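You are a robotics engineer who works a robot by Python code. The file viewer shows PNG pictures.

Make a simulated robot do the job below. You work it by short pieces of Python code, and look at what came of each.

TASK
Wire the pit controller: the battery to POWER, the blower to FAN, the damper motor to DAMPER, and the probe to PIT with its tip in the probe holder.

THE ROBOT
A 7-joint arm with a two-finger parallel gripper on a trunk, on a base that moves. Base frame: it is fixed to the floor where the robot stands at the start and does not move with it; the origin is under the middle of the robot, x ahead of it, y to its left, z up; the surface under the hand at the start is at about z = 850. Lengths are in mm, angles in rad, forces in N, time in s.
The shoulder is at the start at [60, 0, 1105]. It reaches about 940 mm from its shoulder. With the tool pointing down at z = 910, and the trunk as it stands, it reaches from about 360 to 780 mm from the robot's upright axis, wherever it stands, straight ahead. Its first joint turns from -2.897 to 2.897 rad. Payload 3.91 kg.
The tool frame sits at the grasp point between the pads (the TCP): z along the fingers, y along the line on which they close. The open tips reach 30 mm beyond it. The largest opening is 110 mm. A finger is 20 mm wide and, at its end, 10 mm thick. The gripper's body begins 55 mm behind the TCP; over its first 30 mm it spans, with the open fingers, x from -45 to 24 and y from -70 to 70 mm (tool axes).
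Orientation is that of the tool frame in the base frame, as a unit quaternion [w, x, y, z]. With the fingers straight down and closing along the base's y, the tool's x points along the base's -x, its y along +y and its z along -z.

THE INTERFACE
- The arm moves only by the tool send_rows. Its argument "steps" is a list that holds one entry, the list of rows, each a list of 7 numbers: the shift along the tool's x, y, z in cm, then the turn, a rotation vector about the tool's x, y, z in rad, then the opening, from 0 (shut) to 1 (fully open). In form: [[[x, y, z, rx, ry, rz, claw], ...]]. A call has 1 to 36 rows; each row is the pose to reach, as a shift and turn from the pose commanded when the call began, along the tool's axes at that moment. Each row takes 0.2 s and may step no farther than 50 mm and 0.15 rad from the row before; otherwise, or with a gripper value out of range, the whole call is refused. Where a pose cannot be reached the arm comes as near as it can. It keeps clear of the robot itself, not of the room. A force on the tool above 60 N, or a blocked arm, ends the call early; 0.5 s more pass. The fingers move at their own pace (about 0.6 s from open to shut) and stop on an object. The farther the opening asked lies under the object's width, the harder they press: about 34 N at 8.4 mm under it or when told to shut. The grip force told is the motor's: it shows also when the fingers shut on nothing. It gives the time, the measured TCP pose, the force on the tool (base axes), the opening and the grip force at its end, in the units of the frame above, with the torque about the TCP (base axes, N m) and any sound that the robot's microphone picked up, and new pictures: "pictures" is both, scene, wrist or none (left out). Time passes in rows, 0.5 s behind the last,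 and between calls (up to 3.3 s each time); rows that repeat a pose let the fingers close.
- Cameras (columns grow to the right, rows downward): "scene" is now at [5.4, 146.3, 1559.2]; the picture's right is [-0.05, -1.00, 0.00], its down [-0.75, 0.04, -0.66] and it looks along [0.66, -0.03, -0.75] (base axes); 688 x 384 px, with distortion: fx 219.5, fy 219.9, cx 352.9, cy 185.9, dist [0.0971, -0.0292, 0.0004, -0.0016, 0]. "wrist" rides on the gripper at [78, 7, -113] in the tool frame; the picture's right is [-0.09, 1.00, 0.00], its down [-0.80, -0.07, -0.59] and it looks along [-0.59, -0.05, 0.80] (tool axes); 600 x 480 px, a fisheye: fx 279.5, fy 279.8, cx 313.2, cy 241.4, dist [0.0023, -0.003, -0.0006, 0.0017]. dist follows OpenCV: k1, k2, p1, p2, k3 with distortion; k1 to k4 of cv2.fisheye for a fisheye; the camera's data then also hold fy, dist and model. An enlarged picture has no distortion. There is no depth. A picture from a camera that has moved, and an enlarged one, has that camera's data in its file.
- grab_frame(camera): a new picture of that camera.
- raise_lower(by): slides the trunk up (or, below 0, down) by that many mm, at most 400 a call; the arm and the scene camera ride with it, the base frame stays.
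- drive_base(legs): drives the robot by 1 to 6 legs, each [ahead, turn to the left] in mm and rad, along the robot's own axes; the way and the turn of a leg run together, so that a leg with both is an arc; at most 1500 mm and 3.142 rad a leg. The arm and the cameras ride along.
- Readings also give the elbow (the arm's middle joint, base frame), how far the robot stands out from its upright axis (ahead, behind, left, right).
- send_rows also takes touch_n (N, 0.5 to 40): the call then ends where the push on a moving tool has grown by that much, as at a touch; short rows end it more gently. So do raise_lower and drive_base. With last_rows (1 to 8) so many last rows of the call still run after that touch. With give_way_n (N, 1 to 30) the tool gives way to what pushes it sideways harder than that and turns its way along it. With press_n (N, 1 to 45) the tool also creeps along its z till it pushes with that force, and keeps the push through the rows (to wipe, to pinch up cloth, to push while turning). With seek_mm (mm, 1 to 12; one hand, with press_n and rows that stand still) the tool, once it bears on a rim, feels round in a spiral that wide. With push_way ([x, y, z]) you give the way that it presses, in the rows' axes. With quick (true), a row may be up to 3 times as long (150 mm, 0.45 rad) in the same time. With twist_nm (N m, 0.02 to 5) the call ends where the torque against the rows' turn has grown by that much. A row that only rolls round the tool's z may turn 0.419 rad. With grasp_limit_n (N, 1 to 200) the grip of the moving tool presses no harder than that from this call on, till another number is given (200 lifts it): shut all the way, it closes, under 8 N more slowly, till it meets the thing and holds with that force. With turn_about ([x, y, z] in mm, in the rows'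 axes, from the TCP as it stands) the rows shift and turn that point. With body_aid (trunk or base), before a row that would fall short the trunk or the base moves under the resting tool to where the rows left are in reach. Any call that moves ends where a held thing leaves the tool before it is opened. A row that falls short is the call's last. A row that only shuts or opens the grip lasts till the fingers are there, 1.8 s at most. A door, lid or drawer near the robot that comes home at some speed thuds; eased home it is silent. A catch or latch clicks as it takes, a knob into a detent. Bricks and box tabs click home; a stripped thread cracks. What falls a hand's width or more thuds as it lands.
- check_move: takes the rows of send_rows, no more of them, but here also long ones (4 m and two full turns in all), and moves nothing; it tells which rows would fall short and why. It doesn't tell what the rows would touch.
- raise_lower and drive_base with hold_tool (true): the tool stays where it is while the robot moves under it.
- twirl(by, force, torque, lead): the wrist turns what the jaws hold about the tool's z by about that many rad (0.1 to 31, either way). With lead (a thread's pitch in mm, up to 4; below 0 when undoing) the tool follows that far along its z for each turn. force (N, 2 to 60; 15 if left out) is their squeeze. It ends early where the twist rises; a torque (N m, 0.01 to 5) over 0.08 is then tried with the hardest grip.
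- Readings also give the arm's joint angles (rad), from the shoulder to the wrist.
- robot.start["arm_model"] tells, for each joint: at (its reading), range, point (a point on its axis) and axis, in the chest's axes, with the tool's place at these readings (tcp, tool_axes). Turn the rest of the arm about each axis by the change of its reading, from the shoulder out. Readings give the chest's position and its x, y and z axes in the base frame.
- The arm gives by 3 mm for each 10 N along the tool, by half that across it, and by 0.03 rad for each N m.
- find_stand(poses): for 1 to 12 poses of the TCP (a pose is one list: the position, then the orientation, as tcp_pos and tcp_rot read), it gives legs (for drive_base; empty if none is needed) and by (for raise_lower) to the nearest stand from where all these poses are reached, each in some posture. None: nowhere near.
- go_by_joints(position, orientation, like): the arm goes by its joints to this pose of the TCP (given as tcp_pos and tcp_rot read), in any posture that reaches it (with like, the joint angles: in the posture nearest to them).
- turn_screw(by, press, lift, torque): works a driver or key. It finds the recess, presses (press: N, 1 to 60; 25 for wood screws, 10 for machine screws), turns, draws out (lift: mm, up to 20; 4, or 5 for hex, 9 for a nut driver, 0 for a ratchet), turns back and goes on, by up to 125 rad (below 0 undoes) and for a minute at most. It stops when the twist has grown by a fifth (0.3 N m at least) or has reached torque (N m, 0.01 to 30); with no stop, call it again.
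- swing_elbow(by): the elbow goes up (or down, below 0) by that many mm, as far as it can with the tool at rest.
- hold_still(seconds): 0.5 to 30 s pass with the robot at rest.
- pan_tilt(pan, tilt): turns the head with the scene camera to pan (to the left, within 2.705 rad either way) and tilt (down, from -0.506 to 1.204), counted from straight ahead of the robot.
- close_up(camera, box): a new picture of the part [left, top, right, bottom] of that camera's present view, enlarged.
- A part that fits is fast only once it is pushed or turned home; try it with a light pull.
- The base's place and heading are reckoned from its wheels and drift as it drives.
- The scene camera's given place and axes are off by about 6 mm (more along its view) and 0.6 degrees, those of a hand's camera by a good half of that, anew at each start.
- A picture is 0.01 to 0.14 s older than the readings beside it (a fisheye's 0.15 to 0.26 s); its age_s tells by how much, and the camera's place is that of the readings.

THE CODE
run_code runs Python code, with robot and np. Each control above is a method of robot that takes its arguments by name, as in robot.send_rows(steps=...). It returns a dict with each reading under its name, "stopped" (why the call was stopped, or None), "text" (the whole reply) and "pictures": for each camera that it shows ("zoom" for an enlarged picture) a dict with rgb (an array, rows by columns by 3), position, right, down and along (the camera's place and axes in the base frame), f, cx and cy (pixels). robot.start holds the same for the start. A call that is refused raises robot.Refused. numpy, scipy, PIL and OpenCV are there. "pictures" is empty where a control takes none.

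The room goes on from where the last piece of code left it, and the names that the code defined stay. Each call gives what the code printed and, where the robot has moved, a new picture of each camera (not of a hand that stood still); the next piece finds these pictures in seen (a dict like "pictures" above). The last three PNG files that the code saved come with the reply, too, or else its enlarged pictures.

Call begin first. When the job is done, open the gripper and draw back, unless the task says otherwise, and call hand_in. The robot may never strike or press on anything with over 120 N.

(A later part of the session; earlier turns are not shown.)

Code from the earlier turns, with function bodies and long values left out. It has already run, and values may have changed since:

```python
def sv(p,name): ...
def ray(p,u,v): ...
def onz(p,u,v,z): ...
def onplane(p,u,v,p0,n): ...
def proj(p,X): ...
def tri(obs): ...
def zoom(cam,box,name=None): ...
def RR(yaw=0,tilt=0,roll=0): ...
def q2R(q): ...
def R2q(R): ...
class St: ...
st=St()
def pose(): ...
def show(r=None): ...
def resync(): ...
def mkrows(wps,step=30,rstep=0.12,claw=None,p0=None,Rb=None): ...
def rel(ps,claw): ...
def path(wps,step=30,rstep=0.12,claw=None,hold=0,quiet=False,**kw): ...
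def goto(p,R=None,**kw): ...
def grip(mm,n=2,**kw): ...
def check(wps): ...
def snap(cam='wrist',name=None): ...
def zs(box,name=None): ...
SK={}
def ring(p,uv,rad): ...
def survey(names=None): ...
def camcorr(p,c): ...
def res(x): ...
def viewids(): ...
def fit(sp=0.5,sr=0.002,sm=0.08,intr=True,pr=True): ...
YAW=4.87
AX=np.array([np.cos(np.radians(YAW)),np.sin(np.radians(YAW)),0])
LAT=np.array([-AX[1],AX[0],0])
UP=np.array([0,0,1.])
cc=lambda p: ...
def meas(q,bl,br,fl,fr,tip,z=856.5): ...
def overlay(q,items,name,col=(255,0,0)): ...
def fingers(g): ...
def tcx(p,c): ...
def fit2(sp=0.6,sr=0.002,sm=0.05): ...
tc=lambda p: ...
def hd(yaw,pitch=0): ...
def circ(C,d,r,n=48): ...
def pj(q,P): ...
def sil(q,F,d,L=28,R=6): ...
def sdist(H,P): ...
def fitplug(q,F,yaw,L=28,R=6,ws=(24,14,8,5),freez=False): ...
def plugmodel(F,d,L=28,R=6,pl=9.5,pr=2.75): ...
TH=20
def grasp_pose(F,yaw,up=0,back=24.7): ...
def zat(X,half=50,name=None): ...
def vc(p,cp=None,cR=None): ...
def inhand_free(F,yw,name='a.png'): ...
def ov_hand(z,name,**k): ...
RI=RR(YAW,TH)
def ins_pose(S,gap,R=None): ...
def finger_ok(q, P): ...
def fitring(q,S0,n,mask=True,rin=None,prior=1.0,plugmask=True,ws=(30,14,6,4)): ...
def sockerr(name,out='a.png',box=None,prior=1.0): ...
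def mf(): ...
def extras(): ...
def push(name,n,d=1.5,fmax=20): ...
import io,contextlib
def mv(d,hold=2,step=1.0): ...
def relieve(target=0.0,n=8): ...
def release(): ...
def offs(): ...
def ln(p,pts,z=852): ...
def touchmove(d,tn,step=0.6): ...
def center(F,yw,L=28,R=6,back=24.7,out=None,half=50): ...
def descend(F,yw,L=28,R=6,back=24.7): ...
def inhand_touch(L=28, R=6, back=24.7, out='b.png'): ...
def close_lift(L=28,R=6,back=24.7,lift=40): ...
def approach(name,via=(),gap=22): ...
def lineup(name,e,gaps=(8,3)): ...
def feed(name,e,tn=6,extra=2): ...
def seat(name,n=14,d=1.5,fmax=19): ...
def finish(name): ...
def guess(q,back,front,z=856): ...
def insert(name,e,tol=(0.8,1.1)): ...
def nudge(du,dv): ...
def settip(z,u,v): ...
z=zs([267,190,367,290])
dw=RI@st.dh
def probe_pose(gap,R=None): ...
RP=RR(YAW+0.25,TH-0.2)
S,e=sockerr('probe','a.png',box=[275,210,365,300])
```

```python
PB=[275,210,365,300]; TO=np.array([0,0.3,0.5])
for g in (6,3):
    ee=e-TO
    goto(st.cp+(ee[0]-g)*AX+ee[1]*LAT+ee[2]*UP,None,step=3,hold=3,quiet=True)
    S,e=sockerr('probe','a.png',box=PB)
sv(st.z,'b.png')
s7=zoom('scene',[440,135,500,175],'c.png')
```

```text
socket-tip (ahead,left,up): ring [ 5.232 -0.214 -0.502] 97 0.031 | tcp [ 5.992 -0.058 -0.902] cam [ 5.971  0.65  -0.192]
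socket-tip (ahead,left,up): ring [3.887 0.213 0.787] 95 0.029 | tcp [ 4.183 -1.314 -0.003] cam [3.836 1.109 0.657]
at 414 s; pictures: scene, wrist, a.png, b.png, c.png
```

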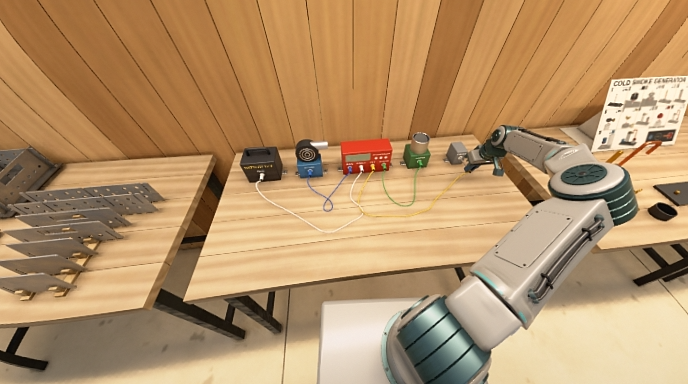

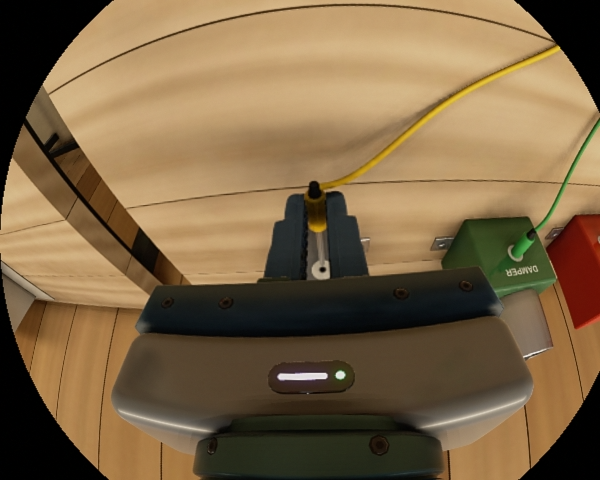

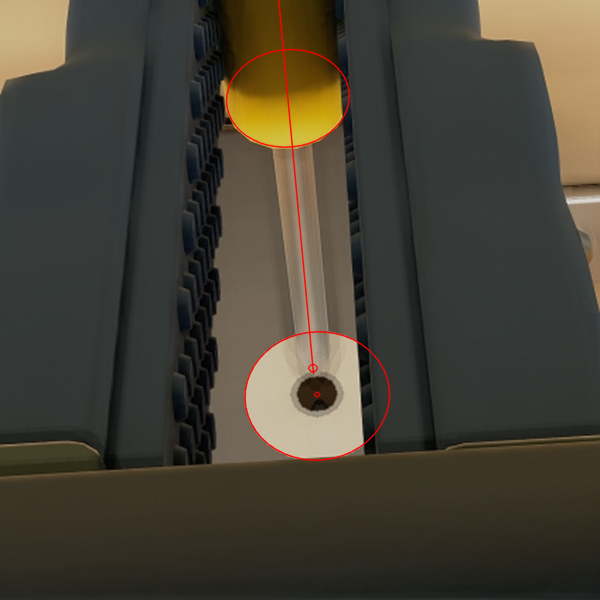

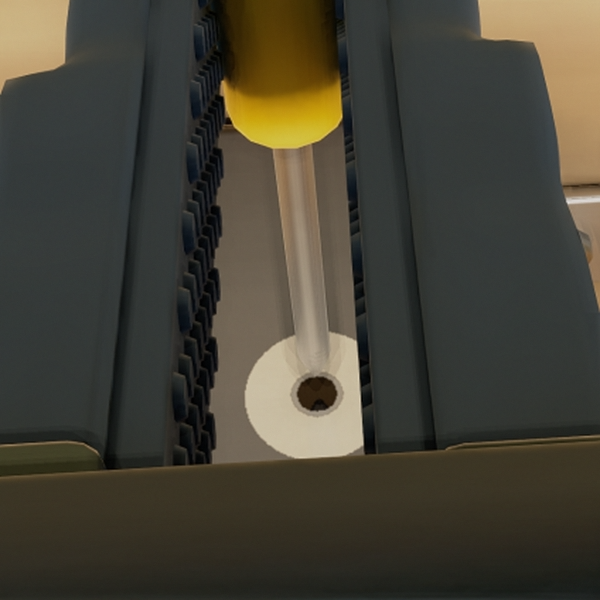

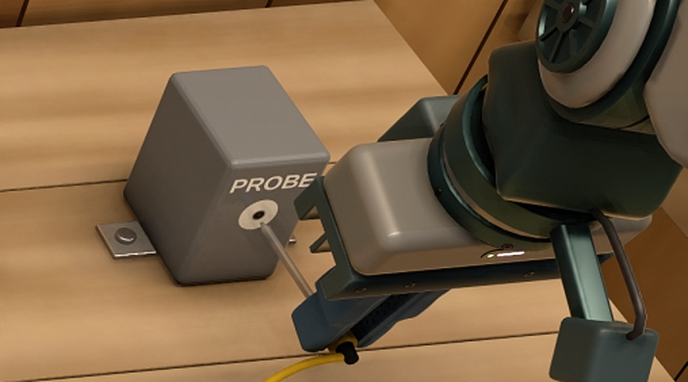

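```python
for d in (12,12,12):
    touchmove(d*AX,4)
    stp=st.r['stopped']
    f=mv(0*AX,hold=2); print('F',f.round(1),st.r['moment'])
    S,e=sockerr('probe','a.png',box=PB)
    if stp: break
    if max(abs(f[1]),abs(f[2]))>0.8: print(mv(np.clip(f[1]*0.25,-1,1)*LAT+np.clip(f[2]*0.25,-1,1)*UP).round(1))
s7=zoom('scene',[440,135,500,175],'c.png')
```

```text
touch: went 12.0 pos [668.3, -364.9, 921.0] F [0.4, -1.3, 1.0] []
F [-0.4 -1.1 -0. ] [-0.04, 0.0, -0.08]
socket-tip (ahead,left,up): ring [-8.345  0.172  0.116] 96 0.034 | tcp [-7.856 -0.448 -0.256] cam [-6.924  1.24   0.235]
[-0.8 -0.7  0.2]
touch: went 12.7 pos [681.2, -365.9, 921.1] F [-0.9, 0.9, 2.2] []
F [-0.8  0.8  2.6] [0.02, -0.15, 0.02]
socket-tip (ahead,left,up): ring [-21.022   0.426   0.576] 72 0.026 | tcp [-20.748   1.177  -0.485] cam [-20.517  -0.318   0.023]
[-0.1  0.3  0.9]
touch: went 9.3 pos [690.5, -364.3, 921.0] F [-1.9, -1.1, -0.7] ["stopped in row 19: the force on the tool changed by as much as was asked; the commanded pose now lies on the row's line, as far along as the tool got"]
F [-1.1 -0.8 -0.4] [-0.02, 0.01, -0.05]
socket-tip (ahead,left,up): ring [-30.096   0.404   0.103] 61 0.023 | tcp [-29.983   0.533  -0.148] cam [-29.715   1.258   0.611]
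at 430 s; pictures: scene, wrist, a.png, c.png
```

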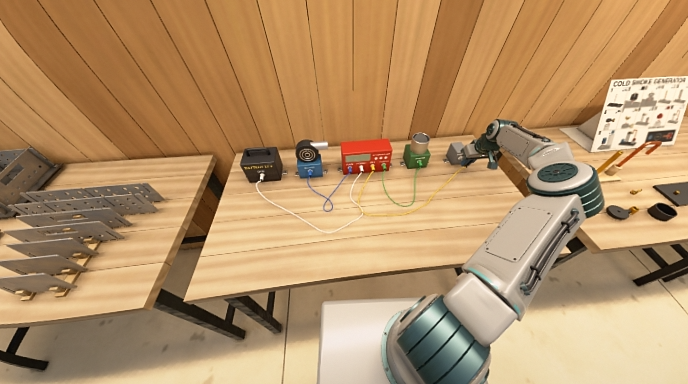

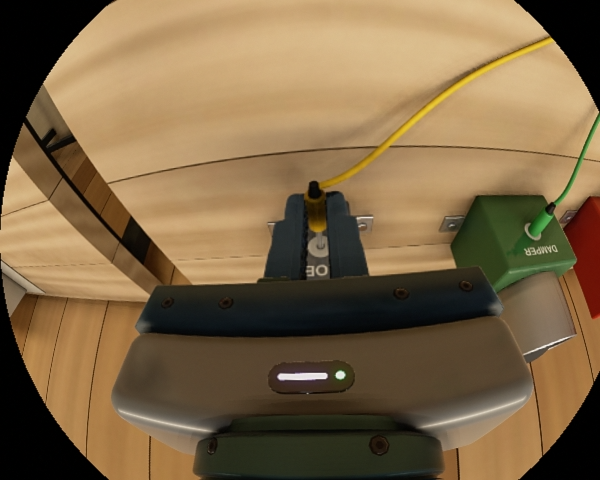

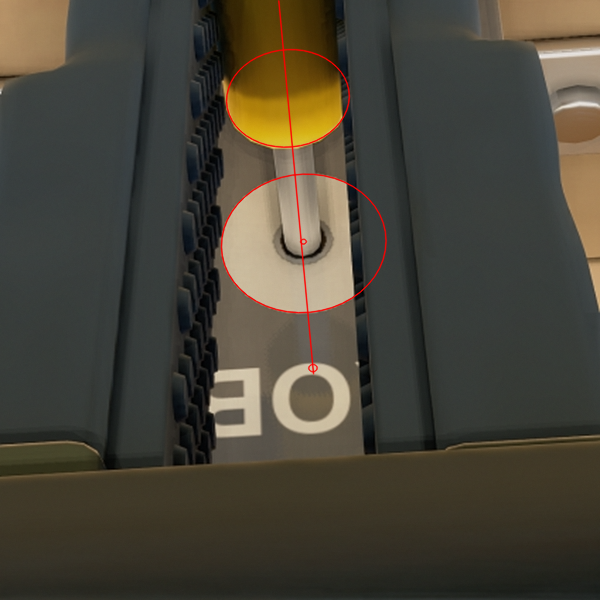

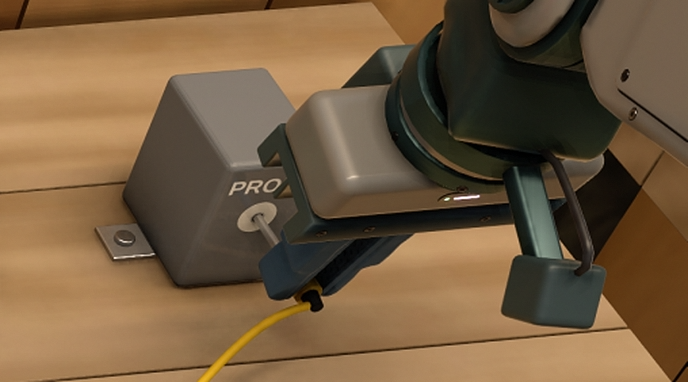

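```python
def seat2(name,n=14,d=1.5,fmax=16):
    snapd=False; f=np.zeros(3)
    for i in range(n):
        f=mv(d*AX+np.clip(f[1]*0.12,-.5,.5)*LAT+np.clip(f[2]*0.12,-.5,.5)*UP,step=0.75); ex=extras()
        with contextlib.redirect_stdout(io.StringIO()): S,e=sockerr(name,'c.png',box=[267,190,367,290])
        print(i,'F',f.round(1),'M',st.r['moment'],'e',e.round(1),st.r['tcp_pos'],ex)
        snapd|=any('snap' in x or 'click' in x for x in ex)
        if -f[0]>(13 if snapd else fmax) or st.r['stopped']: break
    return snapd
print(seat2('probe',12))
```

```text
0 F [-4.5 -0.2  0.6] M [-0.03, 0.03, -0.08] e [-30.3   0.4  -0. ] [690.8, -364.2, 921.2] []
1 F [-6.3  0.8  0.7] M [0.03, 0.09, 0.02] e [-30.8   0.4  -0.4] [691.0, -364.4, 922.0] []
2 F [-8.1  1.1  0.8] M [0.03, 0.16, 0.06] e [-31.4   0.5  -0.3] [692.3, -365.0, 921.3] []
3 F [-6.1  0.1  0.7] M [-0.02, 0.09, -0.02] e [-33.2   0.4  -0.4] [694.4, -364.3, 921.7] []
4 F [-6.   0.1  1. ] M [0.0, 0.09, -0.03] e [-35.7   0.4   0.2] [696.6, -363.9, 921.4] []
5 F [-6.7  0.2 -1. ] M [-0.03, 0.14, 0.02] e [-35.6   0.4  -0.4] [696.0, -363.5, 922.3] []
6 F [-6.2  0.2  0.6] M [-0.01, 0.12, -0.04] e [-37.9   0.4  -0.5] [698.6, -364.2, 921.3] []
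7 F [-6.7 -0.  -1.1] M [-0.01, 0.16, -0.01] e [-38.7   0.4  -0.3] [699.1, -364.2, 921.5] []
8 F [-6.4  0.1  0.3] M [-0.04, 0.13, -0.04] e [-40.6   0.4  -0.2] [701.2, -363.2, 921.5] []
9 F [-6.  -1.5 -0. ] M [-0.05, 0.12, -0.13] e [-41.8   0.2  -0.4] [702.8, -363.2, 921.6] []
10 F [-5.8  0.3 -0.2] M [0.01, 0.14, -0.05] e [-44.4   0.3  -0.1] [705.8, -362.8, 921.9] []
11 F [-6.2 -0.   0.3] M [-0.02, 0.12, 0.03] e [-45.2   0.4  -0.6] [705.2, -363.3, 922.0] []
False
at 443 s; pictures: scene, wrist, c.png
```

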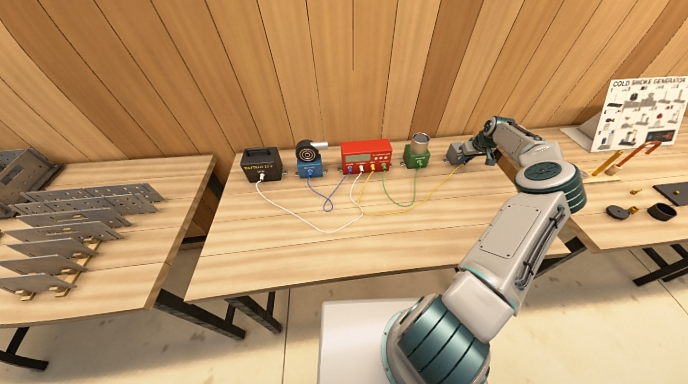

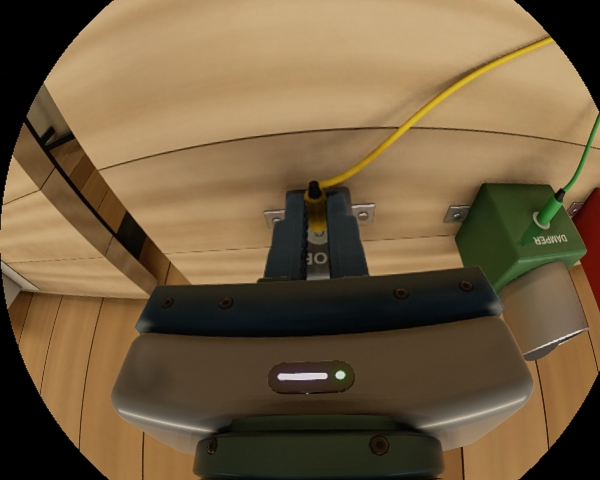

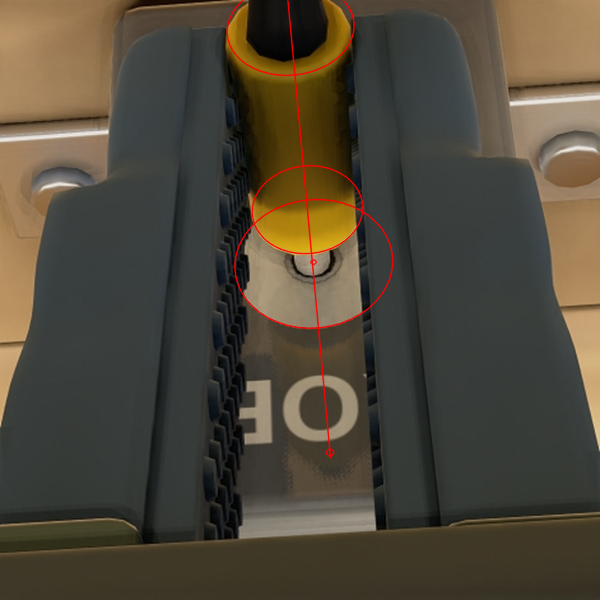

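```python
print(seat2('probe',14,fmax=15))
```

```text
0 F [-6.1  0.9 -0.1] M [0.01, 0.11, -0.02] e [-47.5   0.4  -0.4] [708.0, -363.1, 922.5] []
1 F [-6.2  0.5  0.2] M [0.02, 0.12, -0.01] e [-46.7   0.3  -1.4] [707.6, -362.5, 921.9] []
2 F [-5.7  0.3 -0.7] M [0.0, 0.2, -0.03] e [-50.3   0.4  -0.2] [710.7, -362.9, 922.1] []
3 F [-5.9 -0.7  0.9] M [0.01, 0.14, -0.05] e [-51.8   0.3  -0.2] [713.5, -362.4, 921.3] []
4 F [-5.7  0.1  0.2] M [-0.02, 0.13, 0.0] e [-52.6   0.3  -0.3] [714.2, -363.0, 922.1] []
5 F [-6.  -0.4 -0.1] M [-0.02, 0.09, -0.03] e [-53.9   0.3  -0.6] [715.1, -363.3, 921.9] ['heard: snap']
6 F [-6.6  0.3  0.1] M [-0.02, 0.16, 0.0] e [-54.9   0.3  -0.7] [715.0, -362.8, 922.1] []
7 F [-9.9  1.7  0.1] M [0.01, 0.14, 0.05] e [-54.8   0.3  -0.8] [715.1, -362.8, 922.2] []
8 F [-12.8   0.9   0.1] M [0.01, 0.17, 0.05] e [-54.8   0.3  -0.8] [715.2, -362.8, 922.3] []
9 F [-18.4   2.   -0.3] M [0.06, 0.22, 0.05] e [-54.6   0.3  -1. ] [715.2, -362.8, 922.4] []
True
at 454 s; pictures: scene, wrist, c.png
```

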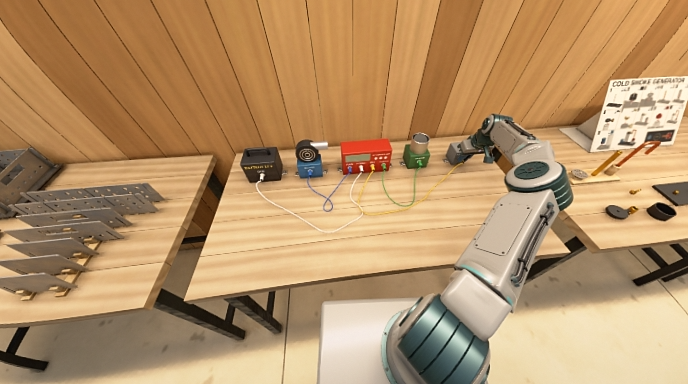

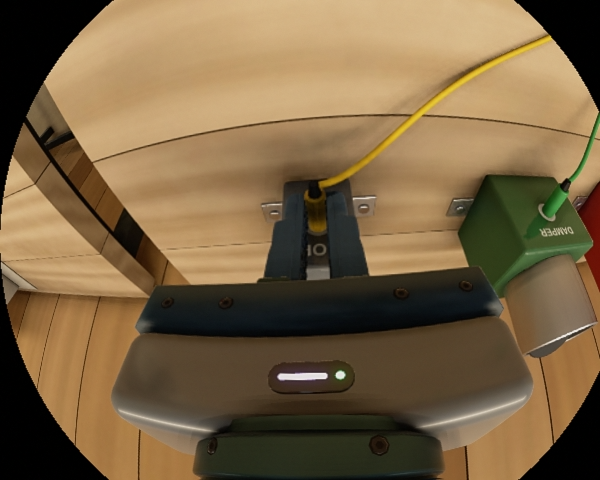

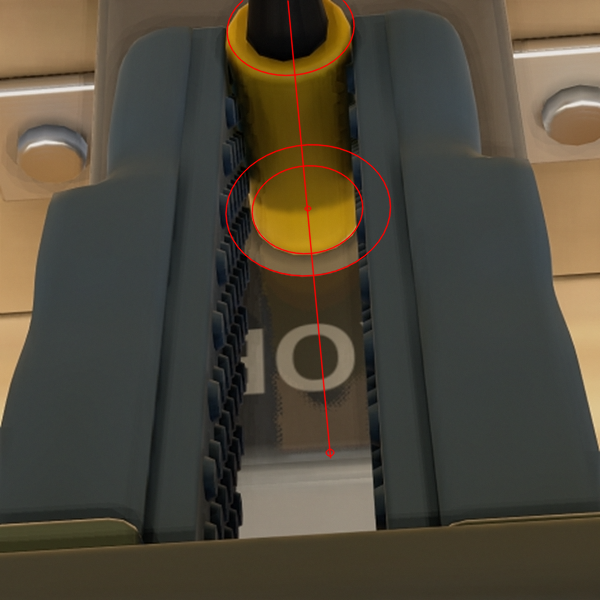

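```python
with contextlib.redirect_stdout(io.StringIO()): relieve(-1)
relieve(1.8); S,e=sockerr('probe',None)
with contextlib.redirect_stdout(io.StringIO()): relieve(-1.2)
print(mf()); S,e=sockerr('probe',None)
release(); z=zat(SK['probe']-15*AX,60,'a.png')
path([((560,-330,1030),RR(0,30))],step=20,hold=2,claw=1.0)
s7=zoom('scene',[230,125,480,265],'c.png')
```

```text
F [-1.1 -1.   0.2] [714.9, -362.7, 921.7] []
F [ 2.3 -1.   0.6] [714.8, -362.7, 921.6] []
socket-tip (ahead,left,up): ring [-55.095   0.238  -0.202] 16 0.03 | tcp [-54.332   0.901  -0.784] cam [-55.88   -0.472   1.068]
[-0.71  0.58 -0.53]
socket-tip (ahead,left,up): ring [-54.402   0.308  -0.801] 16 0.027 | tcp [-54.422   0.967  -0.984] cam [-54.397   0.002  -1.246]
t 470.7 pos [675.0, -364.7, 981.8] rot [0.171, -0.043, 0.984, 0.007] F [-0.3, 0.0, -0.2] M [-0.01, -0.01, -0.01] gap 25.7 gf 0.0 stop None
    ['mean force: [0.18, 0.37, 0.25]', "joints allow a turn about the tool's z of: [4.014, -2.793]"]
t 472.6 pos [560.3, -332.5, 1030.5] rot [0.258, 0.002, 0.966, -0.001] F [0.0, 0.2, -0.2] M [0.0, 0.01, -0.01] gap 109.9 gf 0.0 stop None
    ['mean force: [-0.56, 0.43, -0.23]', "joints allow a turn about the tool's z of: [4.363, -3.142]"]
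at 473 s; pictures: scene, wrist, a.png, c.png
```

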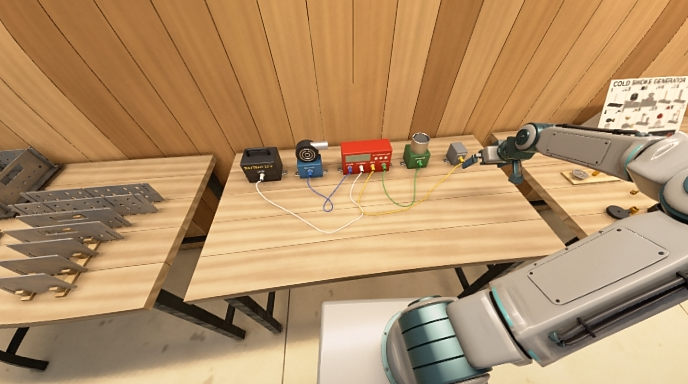

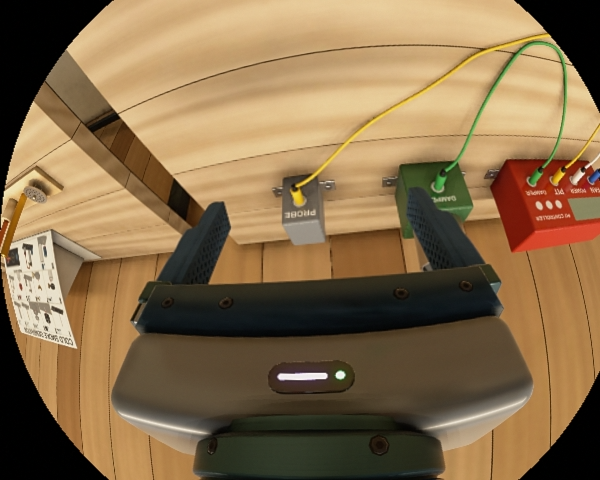

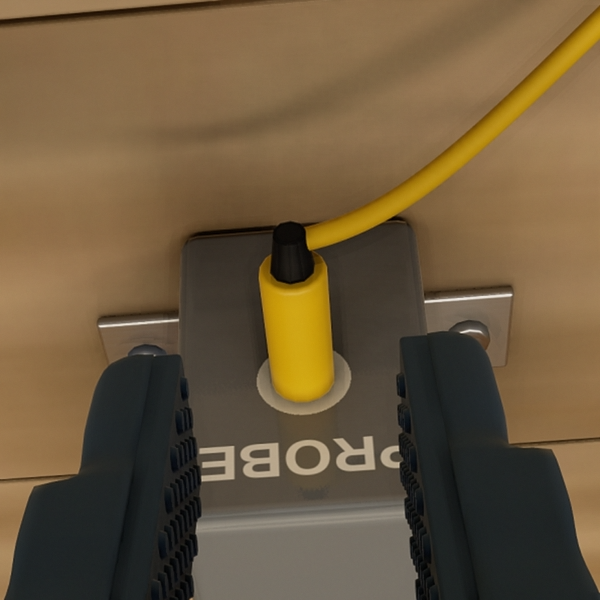

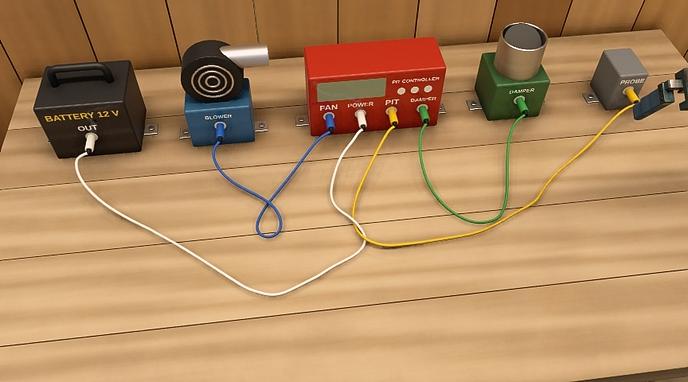

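```python
path([((560,-100,1080),RR(YAW,10)),((690,58,1060),RR(YAW,0))],step=30,hold=3)
z=zat((SK['POWER']+SK['PIT'])/2-15*AX,100,'a.png')
path([((640,380,1090),RR(YAW,0))],step=30,hold=3)
z=zat(SK['batt']-15*AX,45,'b.png'); z=zat(SK['blow']-15*AX,45,'c.png')
```

```text
t 476.2 pos [689.7, 57.7, 1061.4] rot [0.0, -0.042, 0.999, 0.0] F [0.8, 0.4, 0.9] M [0.0, -0.02, 0.02] gap 109.9 gf 0.1 stop None
    ['mean force: [0.31, -0.06, 0.11]', "joints allow a turn about the tool's z of: [2.967, -3.491]"]
t 479.3 pos [638.8, 378.5, 1091.8] rot [0.001, -0.042, 0.999, 0.0] F [0.7, 0.0, -0.2] M [-0.02, -0.02, 0.02] gap 109.9 gf 0.1 stop None
    ['mean force: [-0.03, 0.11, -0.11]', "joints allow a turn about the tool's z of: [2.443, -3.665]"]
at 479 s; pictures: scene, wrist, a.png, b.png, c.png
```

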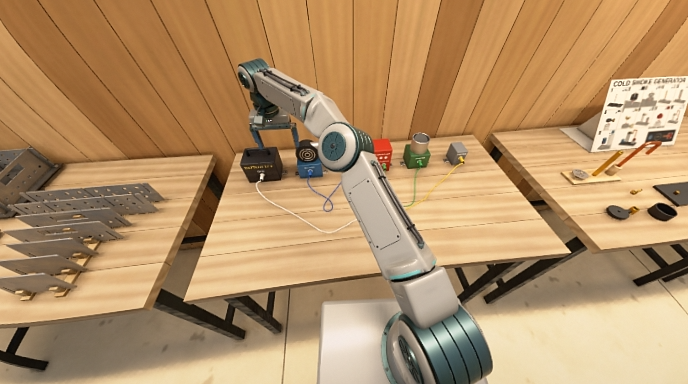

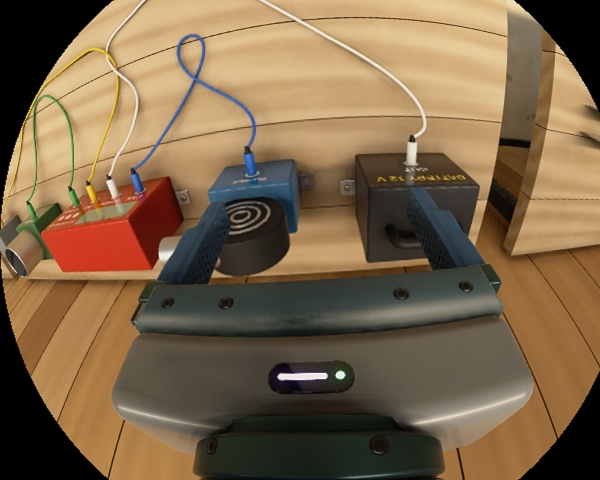

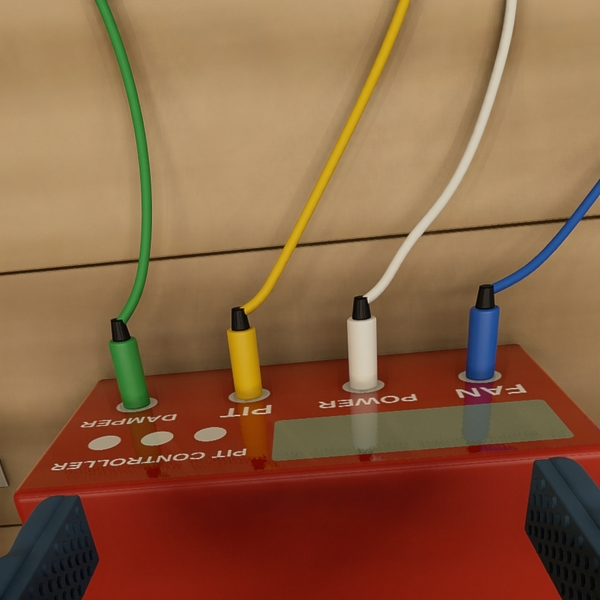

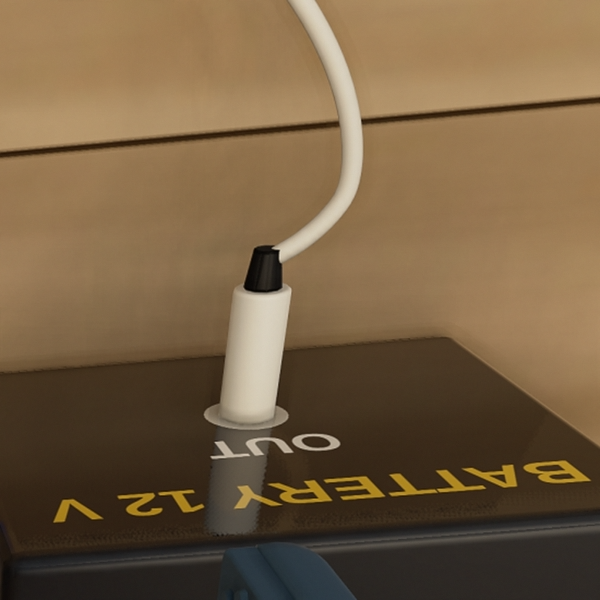

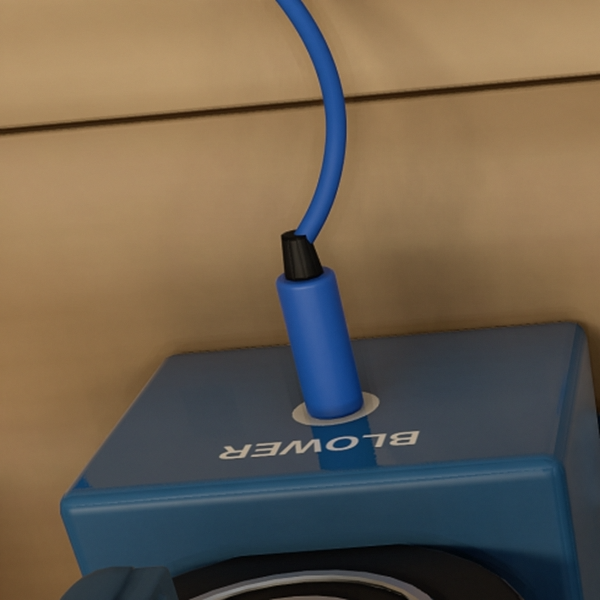

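```python
path([((500,150,1140),RR(0,0)),((420,-250,1160),RR(0,0))],step=30,hold=2)
st.r=robot.hold_still(seconds=4); show()
s7=zoom('scene',[230,120,480,260],'c.png')
```

```text
t 485.2 pos [422.0, -251.5, 1160.4] rot [0.0, -0.003, 1.0, 0.004] F [-0.1, -1.1, -0.3] M [0.01, 0.01, -0.01] gap 109.9 gf 0.0 stop None
    ['mean force: [-0.18, -0.2, 0.42]', "joints allow a turn about the tool's z of: [3.491, -3.491]"]
t 489.2 pos [421.9, -251.7, 1160.4] rot [0.0, -0.003, 1.0, 0.004] F [0.6, 0.4, 0.0] M [-0.01, -0.01, 0.0] gap 109.9 gf 0.1 stop None
    ['mean force: [0.01, -0.16, -0.13]']
at 489 s; pictures: scene, wrist, c.png
```

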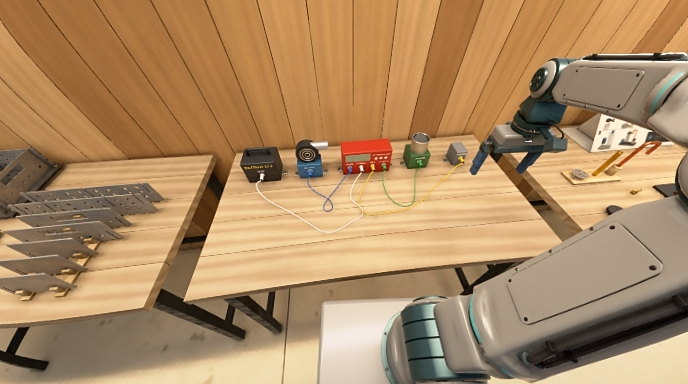

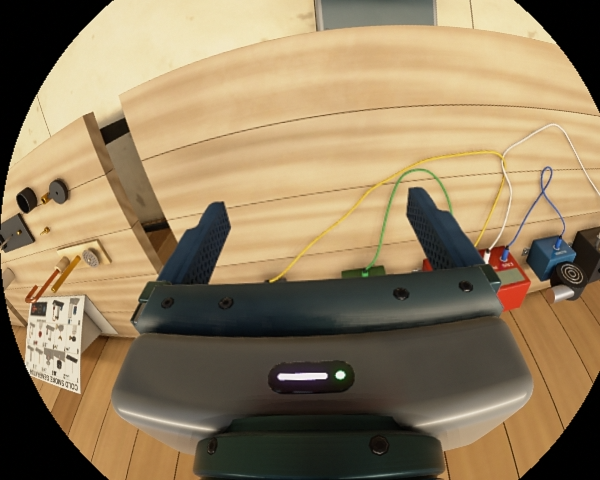

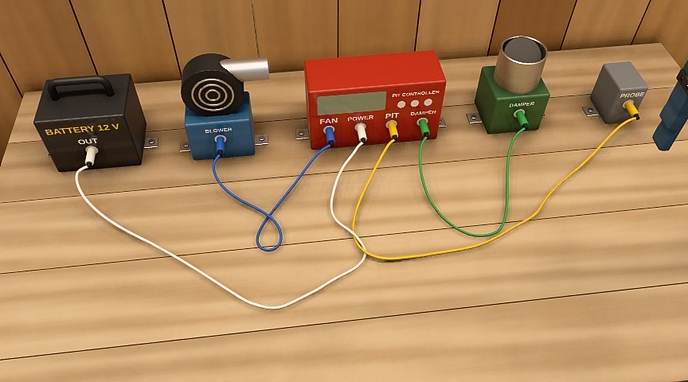

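Request:
hand_in()

```text
Handed in.
```

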